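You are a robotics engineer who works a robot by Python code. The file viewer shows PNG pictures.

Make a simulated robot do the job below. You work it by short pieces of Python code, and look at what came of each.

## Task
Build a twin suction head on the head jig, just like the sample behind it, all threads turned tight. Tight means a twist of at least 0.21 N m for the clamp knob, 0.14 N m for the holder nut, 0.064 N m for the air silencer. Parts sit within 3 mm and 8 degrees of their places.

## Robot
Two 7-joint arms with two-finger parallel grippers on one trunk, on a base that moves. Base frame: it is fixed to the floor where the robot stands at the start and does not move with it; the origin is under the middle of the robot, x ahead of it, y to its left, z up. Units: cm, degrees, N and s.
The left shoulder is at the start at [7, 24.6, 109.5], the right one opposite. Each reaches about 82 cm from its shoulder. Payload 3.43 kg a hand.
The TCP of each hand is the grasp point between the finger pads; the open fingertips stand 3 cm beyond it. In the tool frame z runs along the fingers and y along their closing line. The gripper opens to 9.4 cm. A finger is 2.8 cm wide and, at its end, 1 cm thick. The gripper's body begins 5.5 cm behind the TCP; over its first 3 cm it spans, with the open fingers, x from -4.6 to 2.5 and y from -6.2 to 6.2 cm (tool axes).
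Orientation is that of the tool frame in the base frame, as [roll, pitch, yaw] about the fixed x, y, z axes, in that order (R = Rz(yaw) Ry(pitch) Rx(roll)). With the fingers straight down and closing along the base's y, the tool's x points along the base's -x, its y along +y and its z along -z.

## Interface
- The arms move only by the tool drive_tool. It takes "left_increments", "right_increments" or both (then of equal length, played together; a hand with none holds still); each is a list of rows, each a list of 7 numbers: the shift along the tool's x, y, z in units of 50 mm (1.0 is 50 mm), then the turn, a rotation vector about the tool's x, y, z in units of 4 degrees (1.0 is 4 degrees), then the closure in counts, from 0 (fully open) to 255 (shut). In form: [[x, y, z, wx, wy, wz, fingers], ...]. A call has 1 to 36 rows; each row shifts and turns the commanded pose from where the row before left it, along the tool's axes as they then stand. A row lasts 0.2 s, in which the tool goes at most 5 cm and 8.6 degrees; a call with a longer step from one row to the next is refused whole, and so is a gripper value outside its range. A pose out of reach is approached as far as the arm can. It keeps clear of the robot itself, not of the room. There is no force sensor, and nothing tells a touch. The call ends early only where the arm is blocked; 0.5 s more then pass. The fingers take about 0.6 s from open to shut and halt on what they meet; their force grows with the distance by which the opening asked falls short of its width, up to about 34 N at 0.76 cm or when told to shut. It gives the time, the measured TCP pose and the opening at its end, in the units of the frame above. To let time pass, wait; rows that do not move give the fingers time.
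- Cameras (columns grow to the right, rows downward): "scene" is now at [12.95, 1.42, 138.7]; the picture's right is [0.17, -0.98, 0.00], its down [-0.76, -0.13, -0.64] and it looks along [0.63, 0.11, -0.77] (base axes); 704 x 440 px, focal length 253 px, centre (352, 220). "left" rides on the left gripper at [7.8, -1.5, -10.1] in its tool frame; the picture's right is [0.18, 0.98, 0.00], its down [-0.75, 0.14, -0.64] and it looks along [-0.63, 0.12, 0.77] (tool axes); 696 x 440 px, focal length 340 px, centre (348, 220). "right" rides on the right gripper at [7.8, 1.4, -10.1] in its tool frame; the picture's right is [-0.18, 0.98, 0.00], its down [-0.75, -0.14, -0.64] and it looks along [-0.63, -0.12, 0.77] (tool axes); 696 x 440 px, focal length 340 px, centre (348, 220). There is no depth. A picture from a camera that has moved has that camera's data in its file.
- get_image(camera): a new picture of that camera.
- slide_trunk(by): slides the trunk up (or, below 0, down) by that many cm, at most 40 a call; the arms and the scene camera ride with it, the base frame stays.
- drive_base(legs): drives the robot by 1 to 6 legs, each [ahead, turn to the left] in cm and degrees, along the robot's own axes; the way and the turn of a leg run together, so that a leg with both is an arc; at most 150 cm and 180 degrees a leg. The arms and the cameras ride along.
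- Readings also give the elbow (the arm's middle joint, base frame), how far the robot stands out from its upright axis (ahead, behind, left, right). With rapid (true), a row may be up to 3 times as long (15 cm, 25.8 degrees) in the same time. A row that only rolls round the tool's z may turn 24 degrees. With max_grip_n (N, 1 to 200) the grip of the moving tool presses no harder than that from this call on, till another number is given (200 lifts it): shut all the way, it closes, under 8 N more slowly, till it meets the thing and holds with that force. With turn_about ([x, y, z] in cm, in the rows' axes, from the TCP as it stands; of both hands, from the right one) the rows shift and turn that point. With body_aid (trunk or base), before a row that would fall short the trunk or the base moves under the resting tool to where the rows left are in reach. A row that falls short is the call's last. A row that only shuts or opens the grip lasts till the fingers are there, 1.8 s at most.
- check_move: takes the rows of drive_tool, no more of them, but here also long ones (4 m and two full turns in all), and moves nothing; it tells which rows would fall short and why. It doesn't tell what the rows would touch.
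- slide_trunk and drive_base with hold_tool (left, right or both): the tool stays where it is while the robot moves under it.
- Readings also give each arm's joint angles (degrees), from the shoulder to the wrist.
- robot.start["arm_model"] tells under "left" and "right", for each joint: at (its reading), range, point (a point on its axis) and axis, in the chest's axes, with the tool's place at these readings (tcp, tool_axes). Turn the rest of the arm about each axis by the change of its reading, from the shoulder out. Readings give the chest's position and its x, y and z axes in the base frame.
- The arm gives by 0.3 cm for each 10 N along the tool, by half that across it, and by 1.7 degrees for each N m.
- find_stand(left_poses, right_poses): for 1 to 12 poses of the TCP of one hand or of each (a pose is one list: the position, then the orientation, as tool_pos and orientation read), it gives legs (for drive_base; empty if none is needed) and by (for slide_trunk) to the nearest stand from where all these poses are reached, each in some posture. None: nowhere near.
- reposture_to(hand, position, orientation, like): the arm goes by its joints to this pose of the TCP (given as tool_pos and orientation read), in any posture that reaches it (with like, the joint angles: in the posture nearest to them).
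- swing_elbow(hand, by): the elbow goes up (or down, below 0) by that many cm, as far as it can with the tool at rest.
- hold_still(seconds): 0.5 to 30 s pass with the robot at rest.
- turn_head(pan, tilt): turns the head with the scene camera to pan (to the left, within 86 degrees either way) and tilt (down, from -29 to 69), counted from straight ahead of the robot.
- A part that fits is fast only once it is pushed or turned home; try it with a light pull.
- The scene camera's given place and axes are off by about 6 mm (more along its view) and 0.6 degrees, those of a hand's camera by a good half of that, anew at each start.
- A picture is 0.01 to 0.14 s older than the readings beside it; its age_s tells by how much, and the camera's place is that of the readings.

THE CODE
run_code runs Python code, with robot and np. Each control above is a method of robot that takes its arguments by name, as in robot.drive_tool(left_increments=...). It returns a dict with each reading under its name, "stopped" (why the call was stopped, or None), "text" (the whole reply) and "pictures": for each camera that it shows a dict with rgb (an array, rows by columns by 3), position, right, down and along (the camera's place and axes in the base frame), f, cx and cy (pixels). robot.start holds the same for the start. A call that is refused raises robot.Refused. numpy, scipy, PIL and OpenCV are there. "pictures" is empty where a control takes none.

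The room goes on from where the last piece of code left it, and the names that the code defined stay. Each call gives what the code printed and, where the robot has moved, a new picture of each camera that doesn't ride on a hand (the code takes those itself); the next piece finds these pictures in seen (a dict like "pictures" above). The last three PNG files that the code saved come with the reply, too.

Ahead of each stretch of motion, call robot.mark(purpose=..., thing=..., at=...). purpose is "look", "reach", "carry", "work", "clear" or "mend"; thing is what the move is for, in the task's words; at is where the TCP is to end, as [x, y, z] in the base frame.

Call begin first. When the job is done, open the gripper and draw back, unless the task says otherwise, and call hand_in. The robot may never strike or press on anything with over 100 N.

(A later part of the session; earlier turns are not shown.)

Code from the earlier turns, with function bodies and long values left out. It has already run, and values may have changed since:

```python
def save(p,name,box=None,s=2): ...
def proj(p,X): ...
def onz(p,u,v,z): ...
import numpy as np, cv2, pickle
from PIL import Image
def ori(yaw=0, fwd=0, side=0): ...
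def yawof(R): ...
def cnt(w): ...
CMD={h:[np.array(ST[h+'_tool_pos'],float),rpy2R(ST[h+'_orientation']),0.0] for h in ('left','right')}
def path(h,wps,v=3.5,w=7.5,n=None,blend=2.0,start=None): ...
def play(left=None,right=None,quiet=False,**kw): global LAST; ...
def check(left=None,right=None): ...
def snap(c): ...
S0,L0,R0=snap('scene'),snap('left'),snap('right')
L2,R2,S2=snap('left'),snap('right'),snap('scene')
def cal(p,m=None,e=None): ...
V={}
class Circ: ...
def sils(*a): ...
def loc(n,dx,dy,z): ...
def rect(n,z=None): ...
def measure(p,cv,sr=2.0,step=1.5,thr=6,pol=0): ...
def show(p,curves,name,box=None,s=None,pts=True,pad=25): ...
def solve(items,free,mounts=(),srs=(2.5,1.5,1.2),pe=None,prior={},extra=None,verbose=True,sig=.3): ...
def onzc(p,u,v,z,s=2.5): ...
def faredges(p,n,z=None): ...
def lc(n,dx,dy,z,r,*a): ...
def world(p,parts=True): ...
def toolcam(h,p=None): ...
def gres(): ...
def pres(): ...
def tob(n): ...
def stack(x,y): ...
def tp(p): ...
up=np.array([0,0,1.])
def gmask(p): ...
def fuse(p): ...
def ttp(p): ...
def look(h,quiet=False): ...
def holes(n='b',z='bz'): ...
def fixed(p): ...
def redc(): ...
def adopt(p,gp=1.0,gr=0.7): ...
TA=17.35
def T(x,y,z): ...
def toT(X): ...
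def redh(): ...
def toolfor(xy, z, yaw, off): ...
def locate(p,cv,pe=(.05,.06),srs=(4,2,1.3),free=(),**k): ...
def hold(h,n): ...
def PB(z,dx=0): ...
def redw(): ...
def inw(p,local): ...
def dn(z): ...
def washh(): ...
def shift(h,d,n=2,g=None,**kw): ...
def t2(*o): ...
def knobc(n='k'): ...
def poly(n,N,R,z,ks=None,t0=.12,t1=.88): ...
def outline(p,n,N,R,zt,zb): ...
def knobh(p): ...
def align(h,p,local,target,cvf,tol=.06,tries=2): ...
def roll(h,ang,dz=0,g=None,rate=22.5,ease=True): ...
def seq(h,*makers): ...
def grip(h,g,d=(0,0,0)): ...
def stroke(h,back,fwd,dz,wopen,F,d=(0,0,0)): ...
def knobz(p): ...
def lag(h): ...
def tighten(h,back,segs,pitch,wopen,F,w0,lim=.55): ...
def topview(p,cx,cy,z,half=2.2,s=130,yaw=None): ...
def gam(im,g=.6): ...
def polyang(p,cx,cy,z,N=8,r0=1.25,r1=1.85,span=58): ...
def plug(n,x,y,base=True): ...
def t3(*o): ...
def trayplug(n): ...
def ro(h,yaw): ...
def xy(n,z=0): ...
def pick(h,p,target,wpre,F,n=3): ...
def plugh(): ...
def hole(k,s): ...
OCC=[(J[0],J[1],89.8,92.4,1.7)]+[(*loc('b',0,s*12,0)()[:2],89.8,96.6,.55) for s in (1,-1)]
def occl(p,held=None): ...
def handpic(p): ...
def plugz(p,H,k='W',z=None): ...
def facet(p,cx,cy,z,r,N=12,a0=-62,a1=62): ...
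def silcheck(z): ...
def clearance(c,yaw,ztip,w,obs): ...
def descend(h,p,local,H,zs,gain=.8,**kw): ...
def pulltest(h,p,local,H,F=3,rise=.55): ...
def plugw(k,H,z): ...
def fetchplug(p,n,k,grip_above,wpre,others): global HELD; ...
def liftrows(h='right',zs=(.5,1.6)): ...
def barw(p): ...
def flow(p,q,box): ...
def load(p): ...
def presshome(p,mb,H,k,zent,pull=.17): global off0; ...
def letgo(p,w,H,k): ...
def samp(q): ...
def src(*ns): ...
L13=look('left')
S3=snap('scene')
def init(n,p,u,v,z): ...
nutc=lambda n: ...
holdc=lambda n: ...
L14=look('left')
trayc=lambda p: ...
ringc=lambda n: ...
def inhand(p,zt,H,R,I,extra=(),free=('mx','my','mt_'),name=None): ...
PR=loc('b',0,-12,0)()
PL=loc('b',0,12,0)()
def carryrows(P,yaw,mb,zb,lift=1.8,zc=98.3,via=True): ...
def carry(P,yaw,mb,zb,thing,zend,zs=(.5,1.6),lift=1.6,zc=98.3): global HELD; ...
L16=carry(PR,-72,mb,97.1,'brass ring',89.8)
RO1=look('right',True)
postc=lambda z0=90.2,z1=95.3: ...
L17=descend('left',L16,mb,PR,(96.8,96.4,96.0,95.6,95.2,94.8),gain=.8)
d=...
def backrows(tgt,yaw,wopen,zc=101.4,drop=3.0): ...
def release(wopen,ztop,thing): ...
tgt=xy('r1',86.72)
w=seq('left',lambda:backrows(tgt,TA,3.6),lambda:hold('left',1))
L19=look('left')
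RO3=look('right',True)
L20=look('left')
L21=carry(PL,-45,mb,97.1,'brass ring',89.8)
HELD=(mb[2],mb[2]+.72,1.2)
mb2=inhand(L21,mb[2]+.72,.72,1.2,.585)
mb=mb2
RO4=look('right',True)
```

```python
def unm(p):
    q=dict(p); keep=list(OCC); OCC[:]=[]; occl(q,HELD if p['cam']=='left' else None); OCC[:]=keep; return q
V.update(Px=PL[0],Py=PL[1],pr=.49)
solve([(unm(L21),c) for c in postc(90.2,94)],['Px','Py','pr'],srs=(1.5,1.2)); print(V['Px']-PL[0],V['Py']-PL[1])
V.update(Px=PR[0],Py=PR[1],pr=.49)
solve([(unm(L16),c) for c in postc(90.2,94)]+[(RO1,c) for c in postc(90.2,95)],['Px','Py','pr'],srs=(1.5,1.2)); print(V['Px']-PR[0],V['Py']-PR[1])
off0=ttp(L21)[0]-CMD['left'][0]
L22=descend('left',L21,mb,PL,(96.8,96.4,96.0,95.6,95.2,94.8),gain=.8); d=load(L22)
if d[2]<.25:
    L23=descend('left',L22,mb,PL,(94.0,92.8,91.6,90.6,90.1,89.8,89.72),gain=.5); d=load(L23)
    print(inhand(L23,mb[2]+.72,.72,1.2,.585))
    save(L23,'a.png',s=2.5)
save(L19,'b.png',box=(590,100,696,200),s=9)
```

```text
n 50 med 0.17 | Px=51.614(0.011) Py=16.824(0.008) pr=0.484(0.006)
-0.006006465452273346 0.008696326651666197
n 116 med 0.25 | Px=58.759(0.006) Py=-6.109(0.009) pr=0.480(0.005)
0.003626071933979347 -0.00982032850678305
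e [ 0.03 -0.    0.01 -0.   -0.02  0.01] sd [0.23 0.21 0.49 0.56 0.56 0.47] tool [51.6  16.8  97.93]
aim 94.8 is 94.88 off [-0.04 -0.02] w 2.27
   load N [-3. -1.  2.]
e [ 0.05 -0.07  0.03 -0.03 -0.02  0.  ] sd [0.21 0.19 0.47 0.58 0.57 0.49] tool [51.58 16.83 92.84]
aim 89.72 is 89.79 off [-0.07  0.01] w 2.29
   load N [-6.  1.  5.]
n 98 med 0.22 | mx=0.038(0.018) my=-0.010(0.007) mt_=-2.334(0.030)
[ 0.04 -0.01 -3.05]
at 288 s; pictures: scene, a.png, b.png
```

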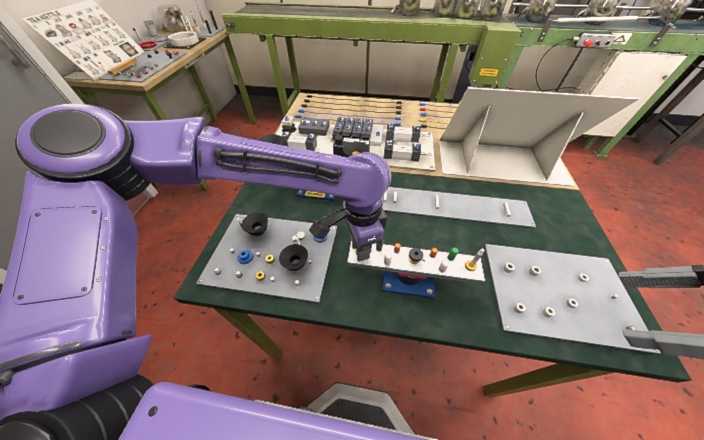

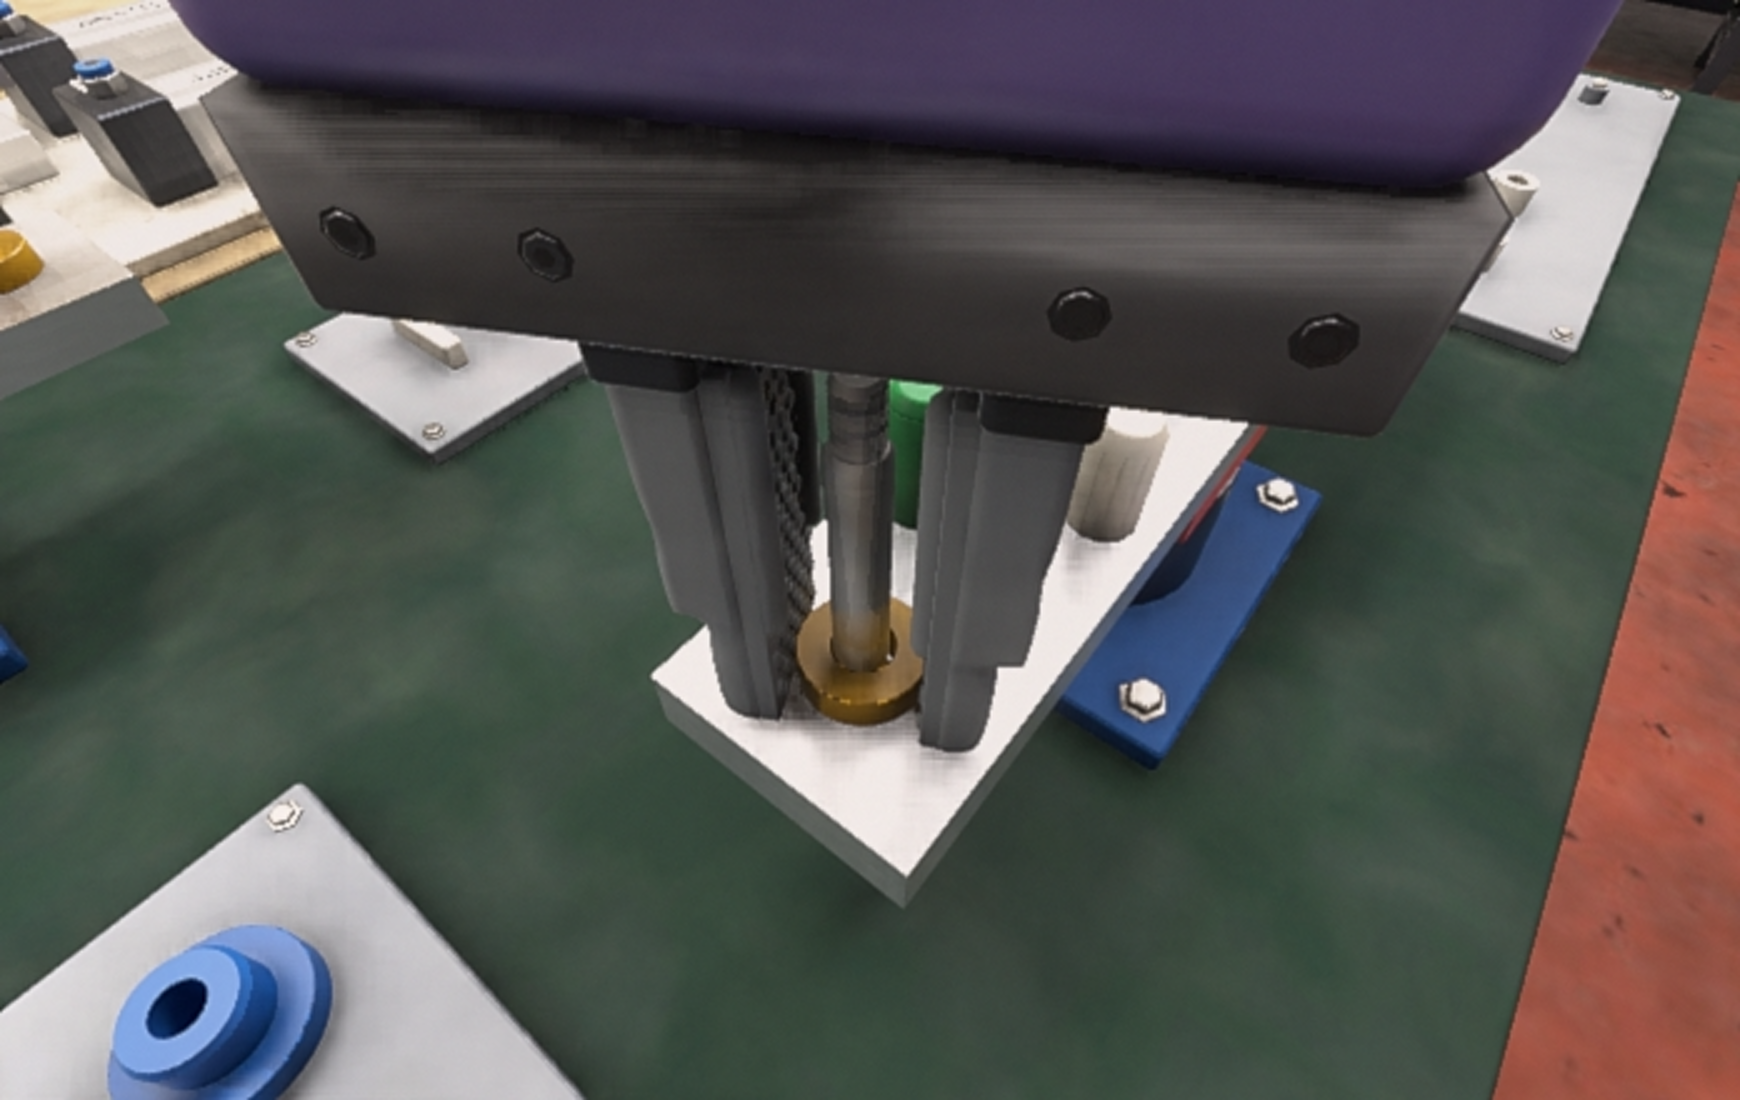

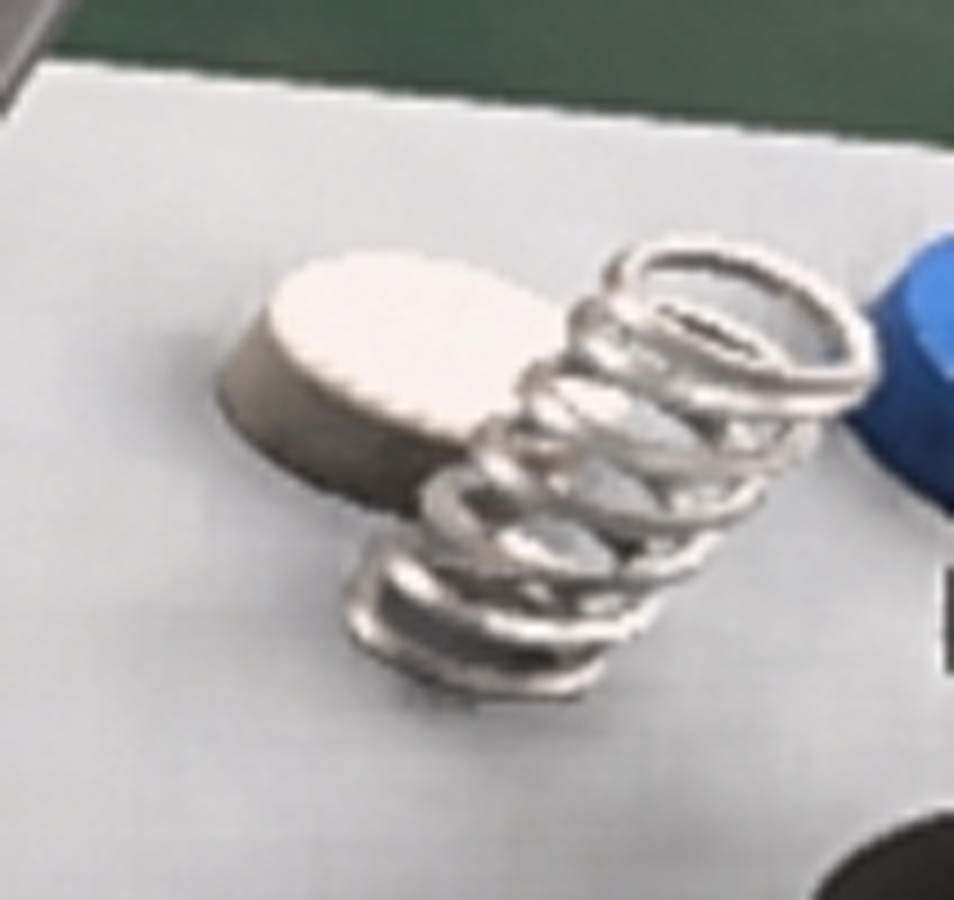

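```python
X=t3((L19,672.4,135.8),(L13,472,242.8),(L0,380,330.4)); print(X,toT(X)); print(onz(cal(L19),643.1,169.8,82.85))
V.update(s1x=X[0],s1y=X[1],sT=X[2],sR=.68)
X2=onz(cal(L0),245,315,X[2]); print(X2,toT(X2),onz(cal(L0),249.7,322,82.85)); V.update(s2x=X2[0],s2y=X2[1])
spc=lambda n:[Circ(n+'x',n+'y','sT','sR'),Circ(n+'x',n+'y',82.87,'sR')]
ims=[]
S4=snap('scene'); S4['e']=S3['e']
for p,n in ((L19,'s1'),(L13,'s1'),(L0,'s1'),(L2,'s1'),(L0,'s2'),(L13,'s2'),(S4,'s2'),(L14,'s1')):
    u,v=proj(cal(p),xy(n,84.3)); u=int(np.clip(u,35,660)); v=int(np.clip(v,35,405))
    ims.append(show(p,spc(n),None,box=(u-35,v-35,u+35,v+35),s=6))
Image.fromarray(np.vstack([np.hstack(ims[:4]),np.hstack(ims[4:])])).save('a.png')
for n in ('s1','s2'):
    ob=[(V['c1x'],V['c1y'],82.8,86.6,3.5),(V['c2x'],V['c2y'],82.8,86.6,3.5),(V['h2x'],V['h2y'],82.8,84.8,1.9)]
    print(n,[(y,float(round(clearance(xy(n,0),y,84.2,2.8,ob),2))) for y in range(-120,61,15)])
```

```text
[50.65 34.75 85.51] [ 4.44 29.4  85.51]
[50.83 34.66 82.85]
[49.36 52.13 85.51] [ 8.4  46.38 85.51] [49.57 52.18 82.85]
s1 [(-120, 0.5), (-105, -0.35), (-90, -1.0), (-75, -1.12), (-60, -0.88), (-45, -1.02), (-30, -1.11), (-15, -0.6), (0, 0.25), (15, 0.92), (30, 1.33), (45, 1.05), (60, 0.5)]
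s2 [(-120, -0.31), (-105, 0.3), (-90, 0.71), (-75, 0.45), (-60, -0.04), (-45, -0.85), (-30, -1.59), (-15, -1.75), (0, -1.52), (15, -1.63), (30, -1.74), (45, -1.17), (60, -0.31)]
at 288 s; pictures: a.png
```

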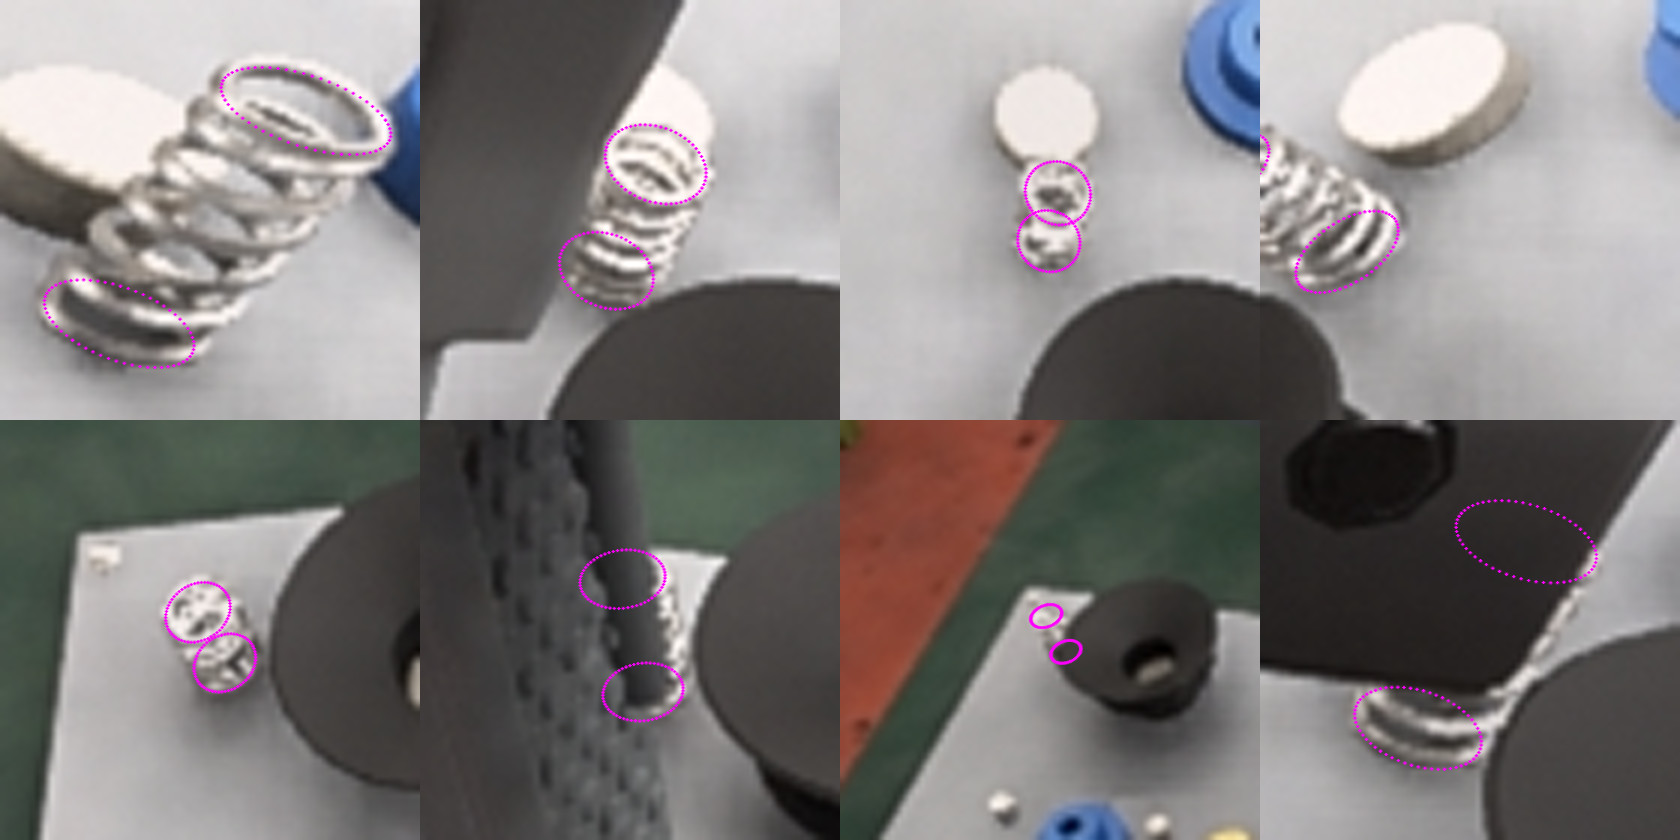

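```python
V['s2x']+=.08; V['s1x']+=.08; V['s1y']-=.04
ob=[(V['c1x'],V['c1y'],82.8,86.6,3.5),(V['c2x'],V['c2y'],82.8,86.6,3.5),(V['h2x'],V['h2y'],82.8,84.8,1.9)]
print([(y,float(round(clearance(xy('s2',0),y,83.6,2.6,ob),2))) for y in range(-105,-70,5)])
release(3.4,101.0,'brass ring')
OCC+= [(PR[0],PR[1],89.8,90.55,1.25),(PL[0],PL[1],89.8,90.55,1.25)]
tgt=xy('s2',90.3)
w=backrows(tgt,-88,2.6,zc=101,drop=2.0)
print(np.round([np.r_[toT(q[0]),yawof(q[1])] for q in w],1)); r=check(left=w)
assert 'every row is in reach' in r['text']
robot.mark(purpose='reach',thing='spring',at=[float(x) for x in xy('s2',86.6)])
play(left=w)
L24=look('left'); locate(L24,trayc(L24)+holdc('h1')+nutc('n1')+nutc('n2')+[Circ('c2x','c2y','c2T','cRR')])
save(L24,'a.png',s=2.5); show(L24,spc('s2'),'b.png',pad=45);
```

```text
[(-105, 0.32), (-100, 0.44), (-95, 0.57), (-90, 0.7), (-85, 0.68), (-80, 0.54), (-75, 0.42)]
[[  0.4  13.2 101.  -46.5]
 [  1.   15.9 101.  -49.8]
 [  1.8  19.3 100.9 -54.1]
 [  2.7  22.6 100.3 -58.6]
 [  3.5  25.9  99.6 -63.1]
 [  4.3  29.2  98.9 -67.6]
 [  5.1  32.5  98.2 -72.1]
 [  5.9  35.8  97.6 -76.6]
 [  6.7  39.1  96.9 -81.1]
 [  7.4  42.   95.4 -84.3]
 [  8.1  44.8  93.4 -86.7]
 [  8.5  46.3  91.5 -88. ]
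 [  8.5  46.4  90.3 -88. ]]
every row is in reach
left t=293.2 pos [49.46 52.12 90.32] yaw -88.1 err [ 0.02 -0.01  0.02] rot [ 0.3  -0.09 -0.1 ] w 2.68 j [104.7, 70.1, 71.8, 96.6, -53.9, -102.7, -46.7]
left #136 tool [49.41 52.04 90.25] yaw -88.03 tilt [ 0.27 -0.12] | minus cmd [-0.04 -0.09 -0.05] cam-reading [-0.11 -0.16 -0.14]
n 260 med 0.37 | 
e [ 0.02  0.01 -0.02 -0.   -0.05  0.03] sd [0.21 0.2  0.18 0.52 0.49 0.51] tool [49.44 52.05 90.24]
b.png box (286, 229, 403, 366) s 7.299
at 293 s; pictures: scene, a.png, b.png
```

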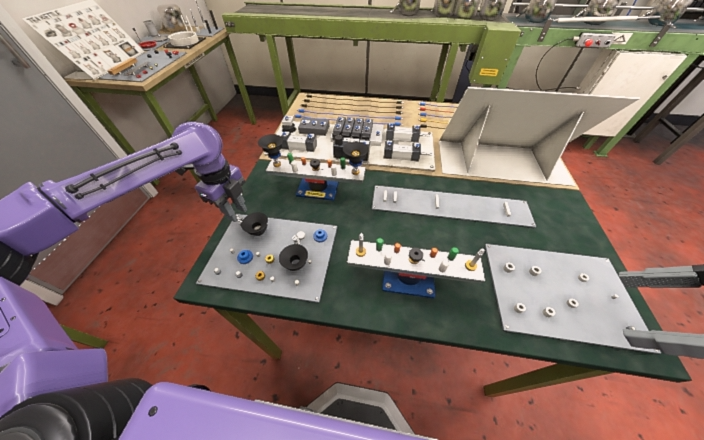

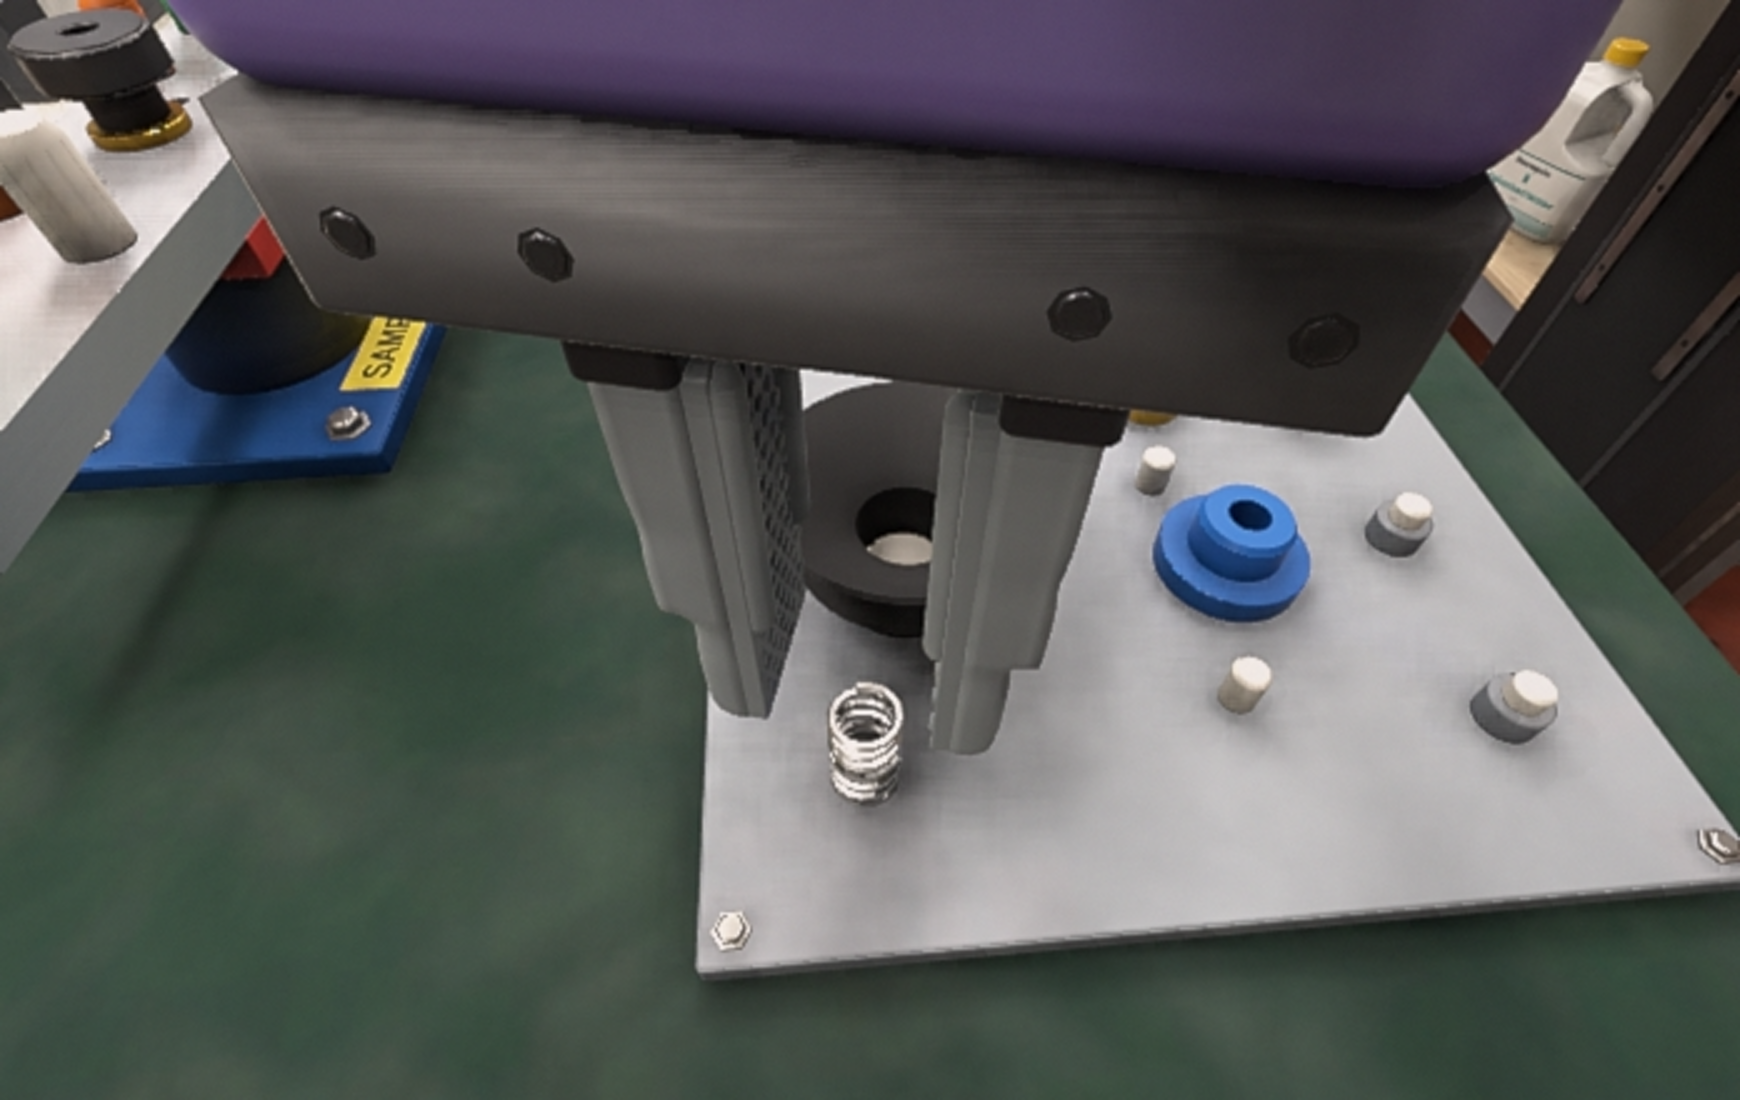

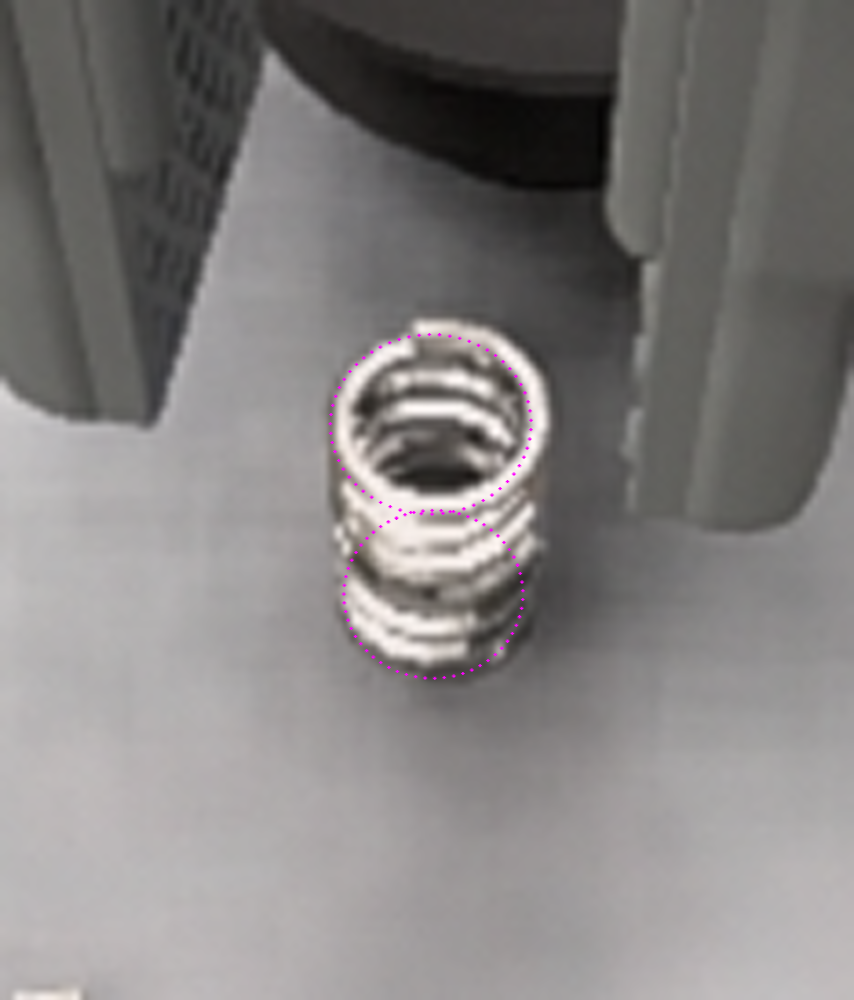

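```python
X=onz(cal(L24),286+441/7.299,229+415/7.299,85.55); print(X,xy('s2',0)); V['s2x'],V['s2y']=X[:2]
L25=pick('left',L24,xy('s2',86.65),2.5,12,n=4)
locate(L25,trayc(L25)+holdc('h1')+[Circ('c2x','c2y','c2T','cRR')])
V.update(mx=0.,my=0.,mt_=85.55-ttp(L25)[0][2])
sph=[Circ('mx','my','mt_','sR'),Circ('mx','my',lambda:V['mt_']-2.68,'sR')]
save(L25,'a.png',s=2.5); show(handpic(L25),sph,'b.png',pad=30);
```

```text
[49.38 52.08 85.55] [49.44 52.13  0.  ]
left t=295.5 pos [49.41 52.17 86.74] yaw -88.0 err [0.02 0.   0.03] rot [ 0.11 -0.2  -0.  ] w 1.48 j [101.6, 69.7, 70.0, 96.1, -57.9, -96.3, -49.6]
left #137 tool [49.37 52.13 86.71] yaw -88.04 tilt [ 0.12 -0.19] | minus cmd [-0.02 -0.04 -0.  ] cam-reading [-0.09 -0.08 -0.05]
n 151 med 0.22 | 
e [ 0.03 -0.07 -0.03  0.03 -0.09  0.02] sd [0.19 0.19 0.17 0.51 0.46 0.54] tool [49.41 52.06 86.68]
b.png box (298, 199, 391, 319) s 8.333
at 296 s; pictures: scene, a.png, b.png
```

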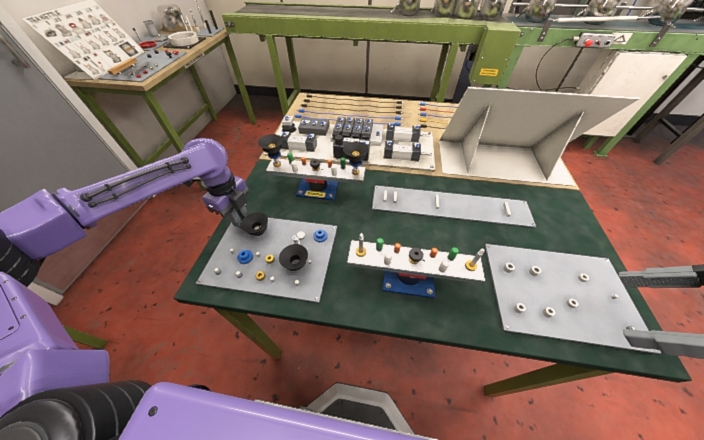

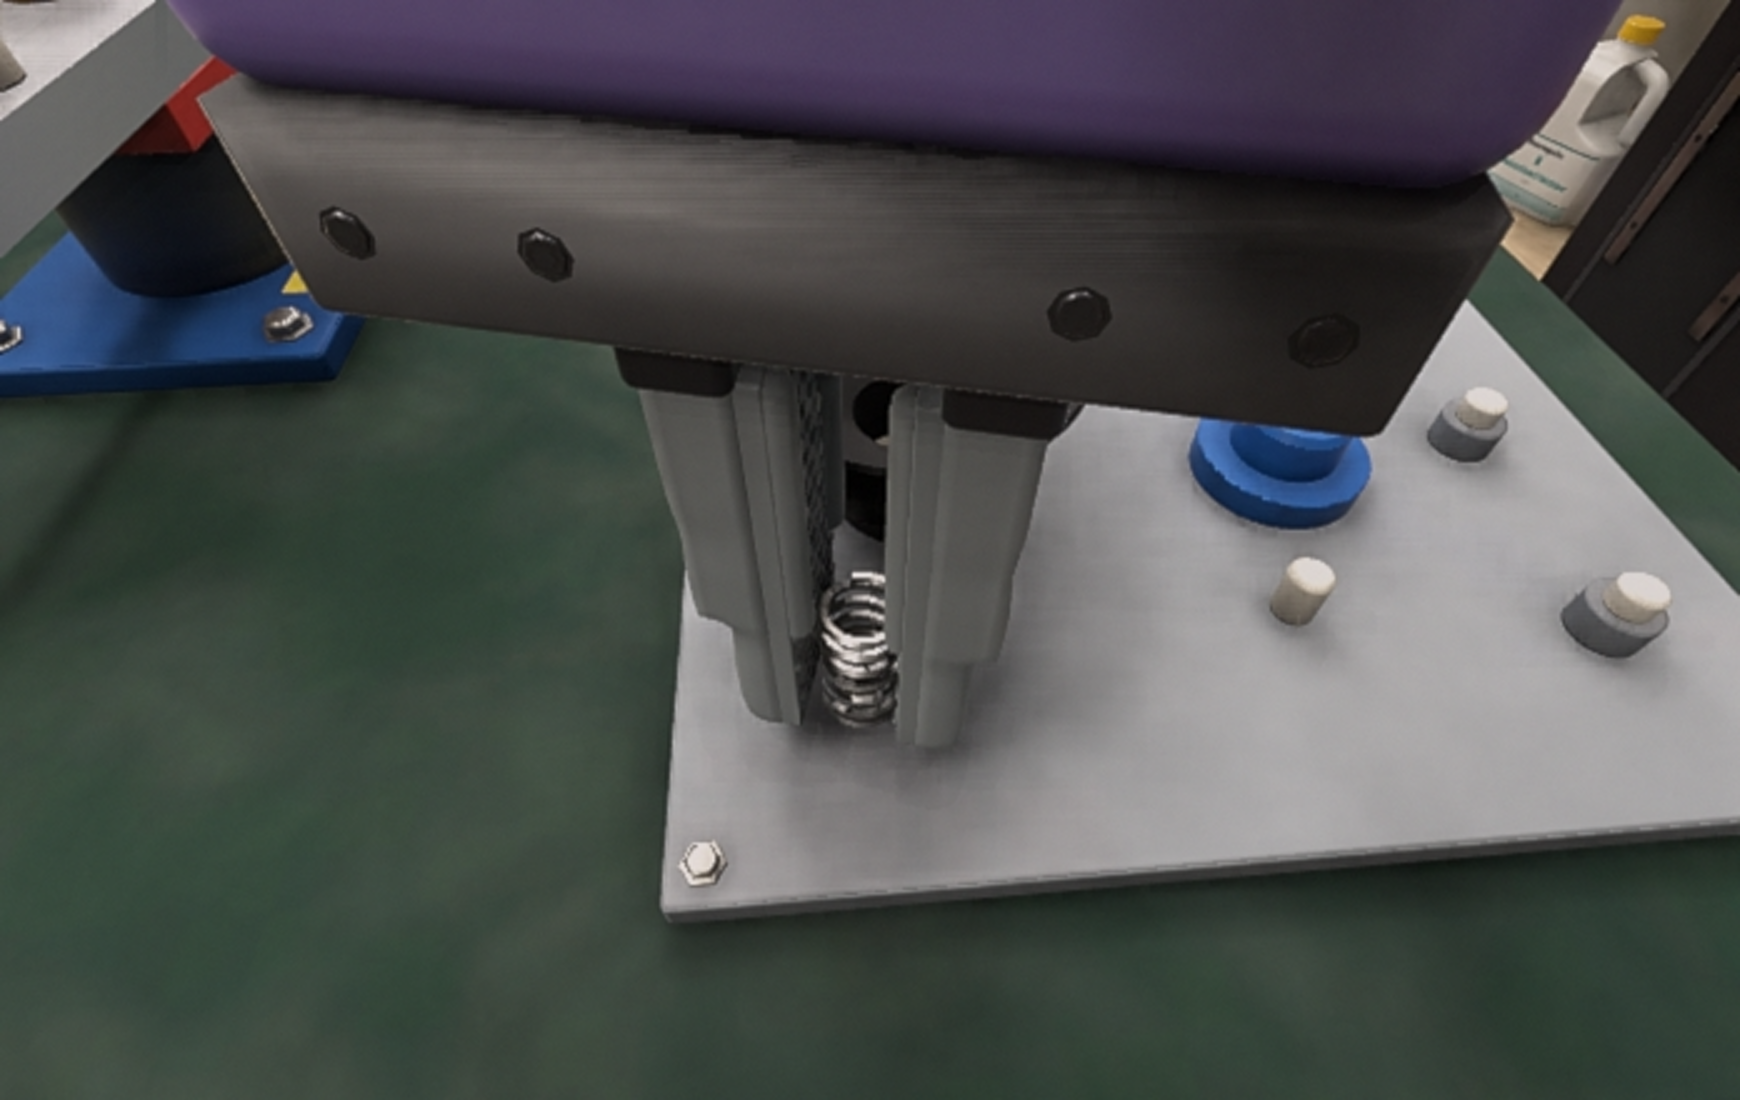

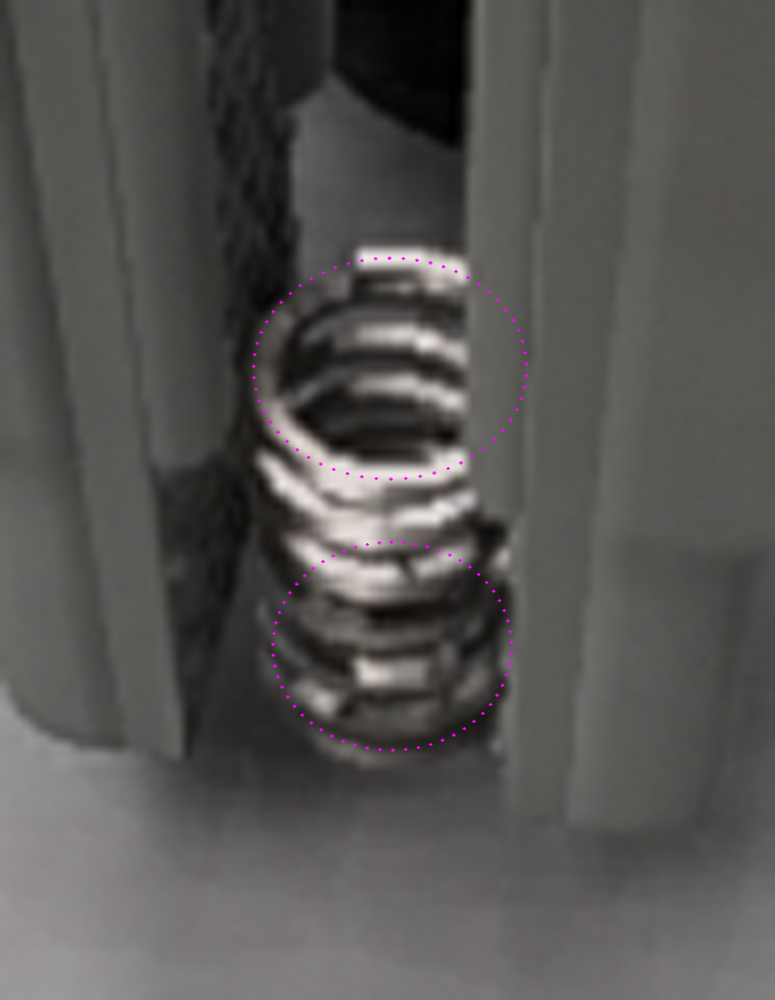

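```python
mb=np.array([0,0,82.8-ttp(L25)[0][2]]); print(mb)
L26=carry(PR,-85,mb,97.1,'spring',90.52,zs=(.6,2.2,4.6),lift=1.5)
HELD=(mb[2],mb[2]+2.9,.8)
locate(L26,barw(L26)); print('to go',PR-inw(L26,mb))
print('slip px',flow(L25,L26,(330,228,352,272)))
RO5=look('right',True); locate(RO5,rect('b')+faredges(RO5,'bt','rtz'),pe=(.08,.1))
q=inw(L26,mb); V.update(Px=PR[0],Py=PR[1],pr=.48)
show(handpic(L26),sph,'a.png',pad=45); show(RO5,postc()+sils(q[0],q[1],q[2],q[2]+2.8,.75)+[Circ(q[0],q[1],q[2],.72)],'b.png',pad=25);
```

```text
[ 0.    0.   -3.88]
left t=300.8 pos [ 58.75  -6.13 100.82] yaw -85.0 err [-0.01 -0.03 -0.16] rot [0.2  0.02 0.  ] w 1.48 j [114.3, -19.9, 78.7, 56.3, -26.7, -106.0, 5.4]
left #138 tool [ 58.65  -6.17 100.84] yaw -85.01 tilt [ 0.13 -0.01] | minus cmd [-0.1  -0.07 -0.14] cam-reading [-0.19 -0.08  0.04]
n 88 med 0.23 | 
e [ 0.02 -0.05 -0.06 -0.01  0.02 -0.02] sd [0.2  0.19 0.27 0.52 0.53 0.56] tool [ 58.67  -6.23 100.78]
to go [  0.09   0.12 -96.9 ]
slip px [-0.28 -0.92]
n 211 med 0.12 | 
e [ 0.04  0.05 -0.02 -0.04  0.07 -0.04] sd [0.51 0.56 0.45 0.38 0.38 0.6 ] tool [ 53.83 -27.37 103.13]
a.png box (283, 184, 406, 334) s 6.667
b.png box (313, 193, 387, 337) s 6.944
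at 301 s; pictures: scene, a.png, b.png
```

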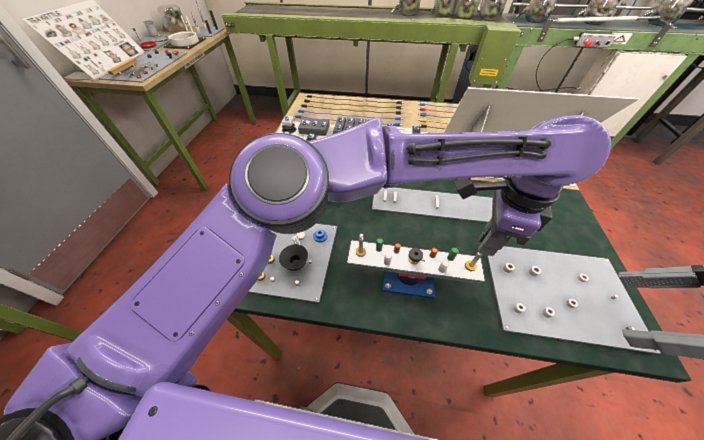

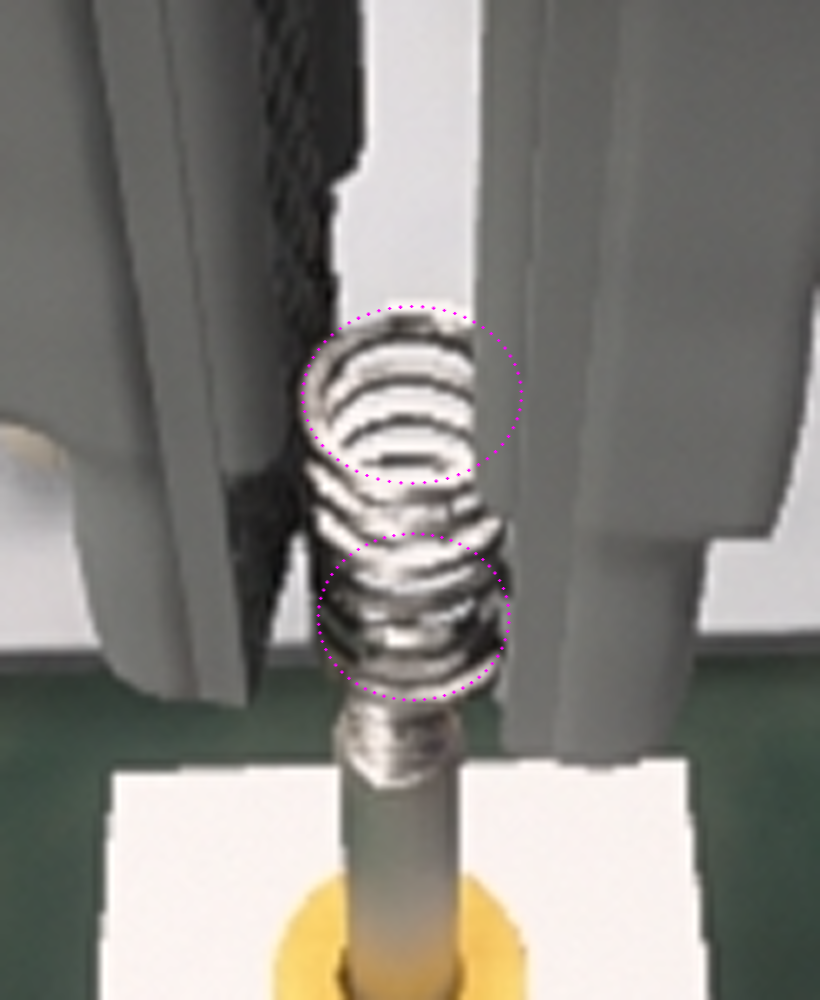

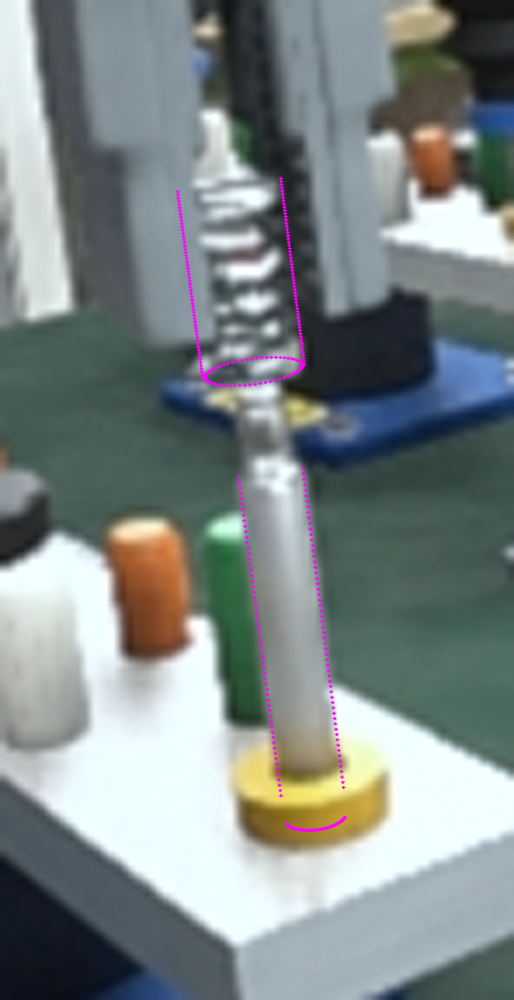

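```python
off0=ttp(L26)[0]-CMD['left'][0]
L27=descend('left',L26,mb,PR,(96.9,96.8,96.45,96.05,95.65,95.25,94.85),gain=.85); d=load(L27)
show(handpic(L27),sph,'a.png',pad=45)
if d[2]<.22:
    L28=descend('left',L27,mb,PR,(94.2,93.2,92.2,91.3,90.8,90.55,90.47),gain=.5); d=load(L28)
    show(handpic(L28),sph,'b.png',pad=55)
    RO6=look('right',True); save(RO6,'c.png',box=(300,200,420,340),s=7)
```

```text
e [ 0.01 -0.07 -0.   -0.06  0.02 -0.03] sd [0.19 0.18 0.29 0.54 0.54 0.56] tool [58.79 -6.13 98.92]
aim 94.85 is 95.04 off [ 0.03 -0.02] w 1.48
   load N [ 3. -1.  6.]
a.png box (283, 184, 406, 334) s 6.667
e [ 0.1  -0.04  0.01 -0.02 -0.03  0.04] sd [0.14 0.16 0.34 0.55 0.58 0.56] tool [58.76 -6.22 94.45]
aim 90.47 is 90.57 off [ 0.01 -0.11] w 1.48
   load N [ 2. -7.  9.]
b.png box (273, 174, 416, 344) s 5.882
at 304 s; pictures: scene, a.png, b.png, c.png
```

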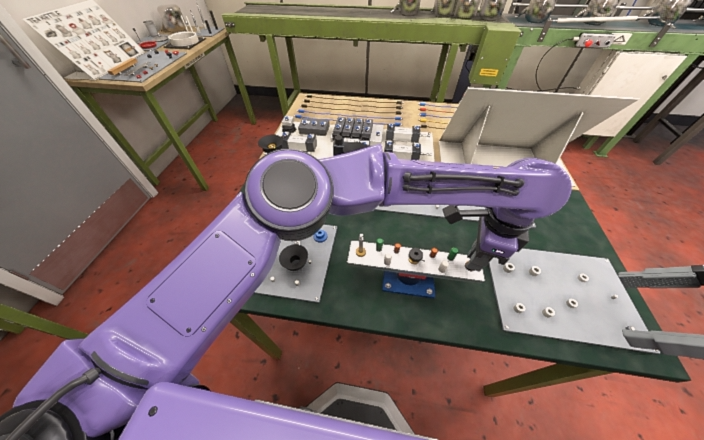

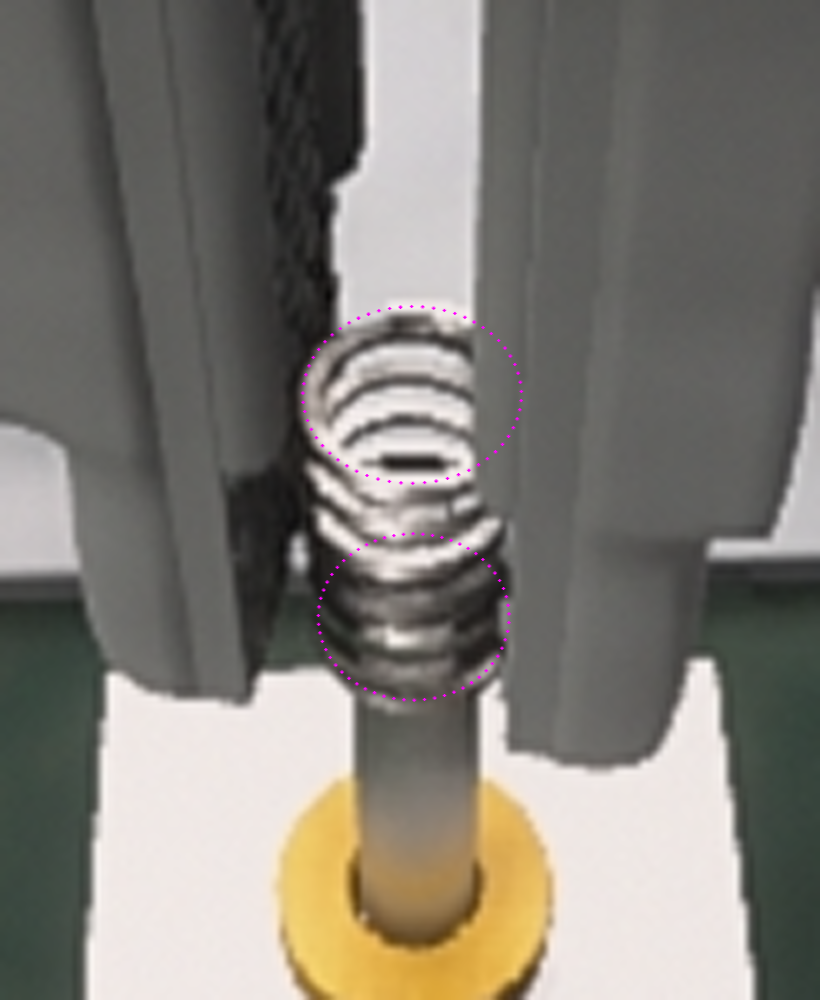

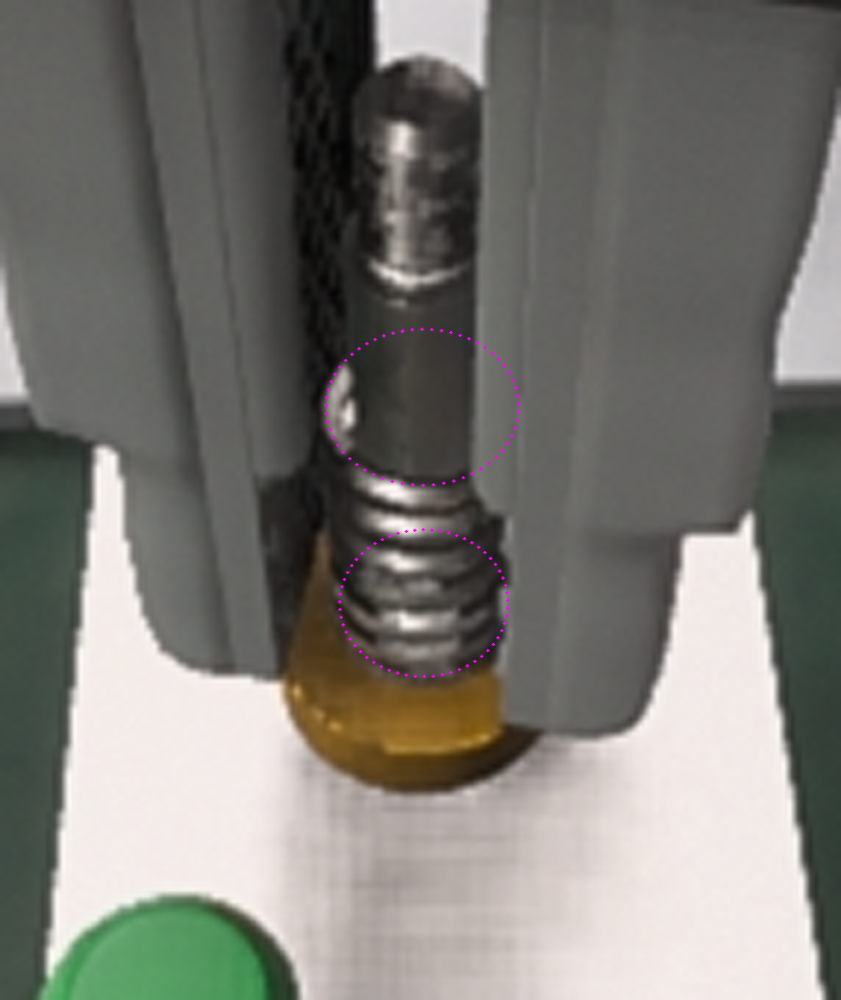

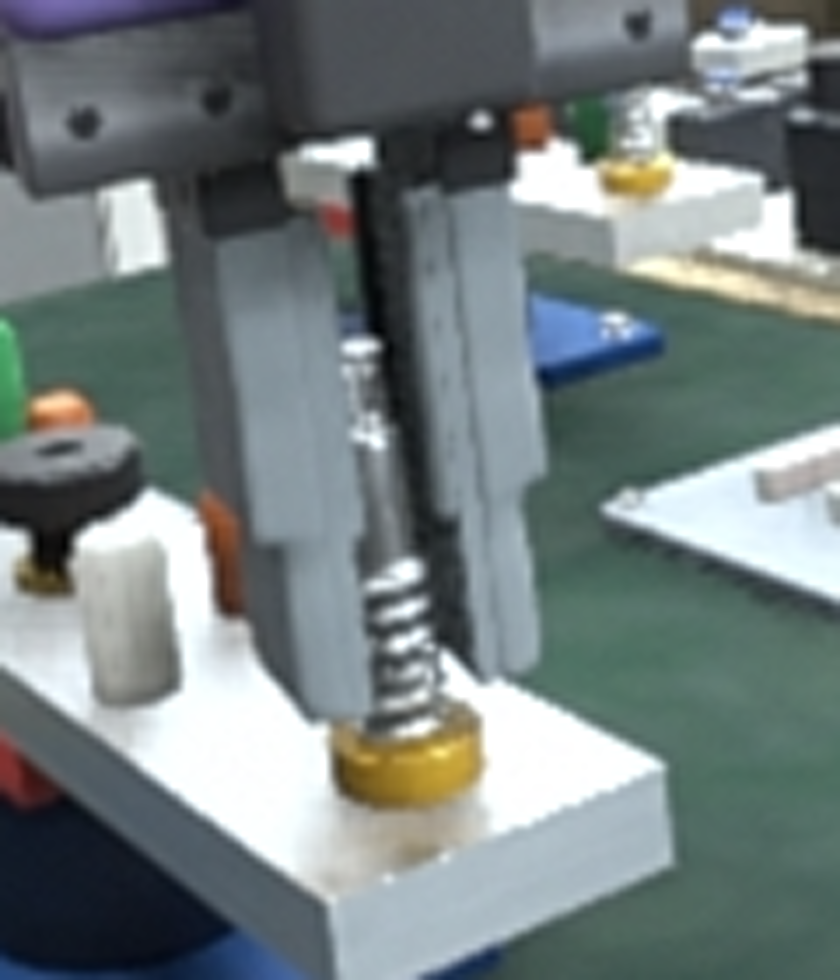

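```python
release(2.6,101.0,'spring')
OCC+=[(PR[0],PR[1],90.5,93.4,.8)]
tgt=xy('s1',90.3)
w=backrows(tgt,28,2.6,zc=101.2,drop=2.0)
print(np.round([np.r_[toT(q[0]),yawof(q[1])] for q in w],1)); r=check(left=w)
assert 'every row is in reach' in r['text']
robot.mark(purpose='reach',thing='spring',at=[float(x) for x in xy('s1',86.6)])
play(left=w)
L29=look('left'); locate(L29,trayc(L29)+holdc('h2')+nutc('n2')+[Circ('c1x','c1y','c1T','cRR')])
save(L29,'a.png',s=2.5); show(L29,spc('s1'),'b.png',pad=45); RO7=look('right',True); save(RO7,'c.png',box=(260,180,440,360),s=5)
```

```text
[[  0.2 -11.  101.  -82.5]
 [  0.4  -8.9 101.  -76.8]
 [  0.7  -6.3 101.  -69.7]
 [  1.   -3.7 101.1 -62.6]
 [  1.2  -1.1 101.1 -55.4]
 [  1.5   1.5 101.1 -48.3]
 [  1.8   4.1 101.1 -41.2]
 [  2.1   6.7 101.1 -34.1]
 [  2.4   9.3 101.1 -26.9]
 [  2.6  11.9 101.2 -19.8]
 [  2.9  14.5 101.2 -12.7]
 [  3.2  17.1 101.2  -5.6]
 [  3.5  19.6 100.6   1.6]
 [  3.7  22.   99.4   8.7]
 [  4.   24.4  98.1  15.8]
 [  4.2  26.7  96.7  22.9]
 [  4.4  28.4  94.   26.3]
 [  4.5  29.3  91.5  28. ]
 [  4.5  29.3  90.3  28. ]]
every row is in reach
left t=310.2 pos [50.61 34.68 90.46] yaw 27.8 err [-0.12 -0.03  0.16] rot [ 0.05 -0.31 -0.2 ] w 2.6 j [136.8, 40.7, 33.7, 112.1, -43.4, -71.1, 78.2]
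left #143 tool [50.55 34.73 90.4 ] yaw 27.79 tilt [ 0.08 -0.27] | minus cmd [-0.18  0.02  0.1 ] cam-reading [-0.13  0.1  -0.13]
n 445 med 0.25 | 
e [-0.04  0.01 -0.01 -0.08 -0.01  0.05] sd [0.14 0.1  0.1  0.3  0.4  0.28] tool [50.51 34.74 90.38]
b.png box (289, 228, 406, 364) s 7.353
at 310 s; pictures: scene, a.png, b.png, c.png
```

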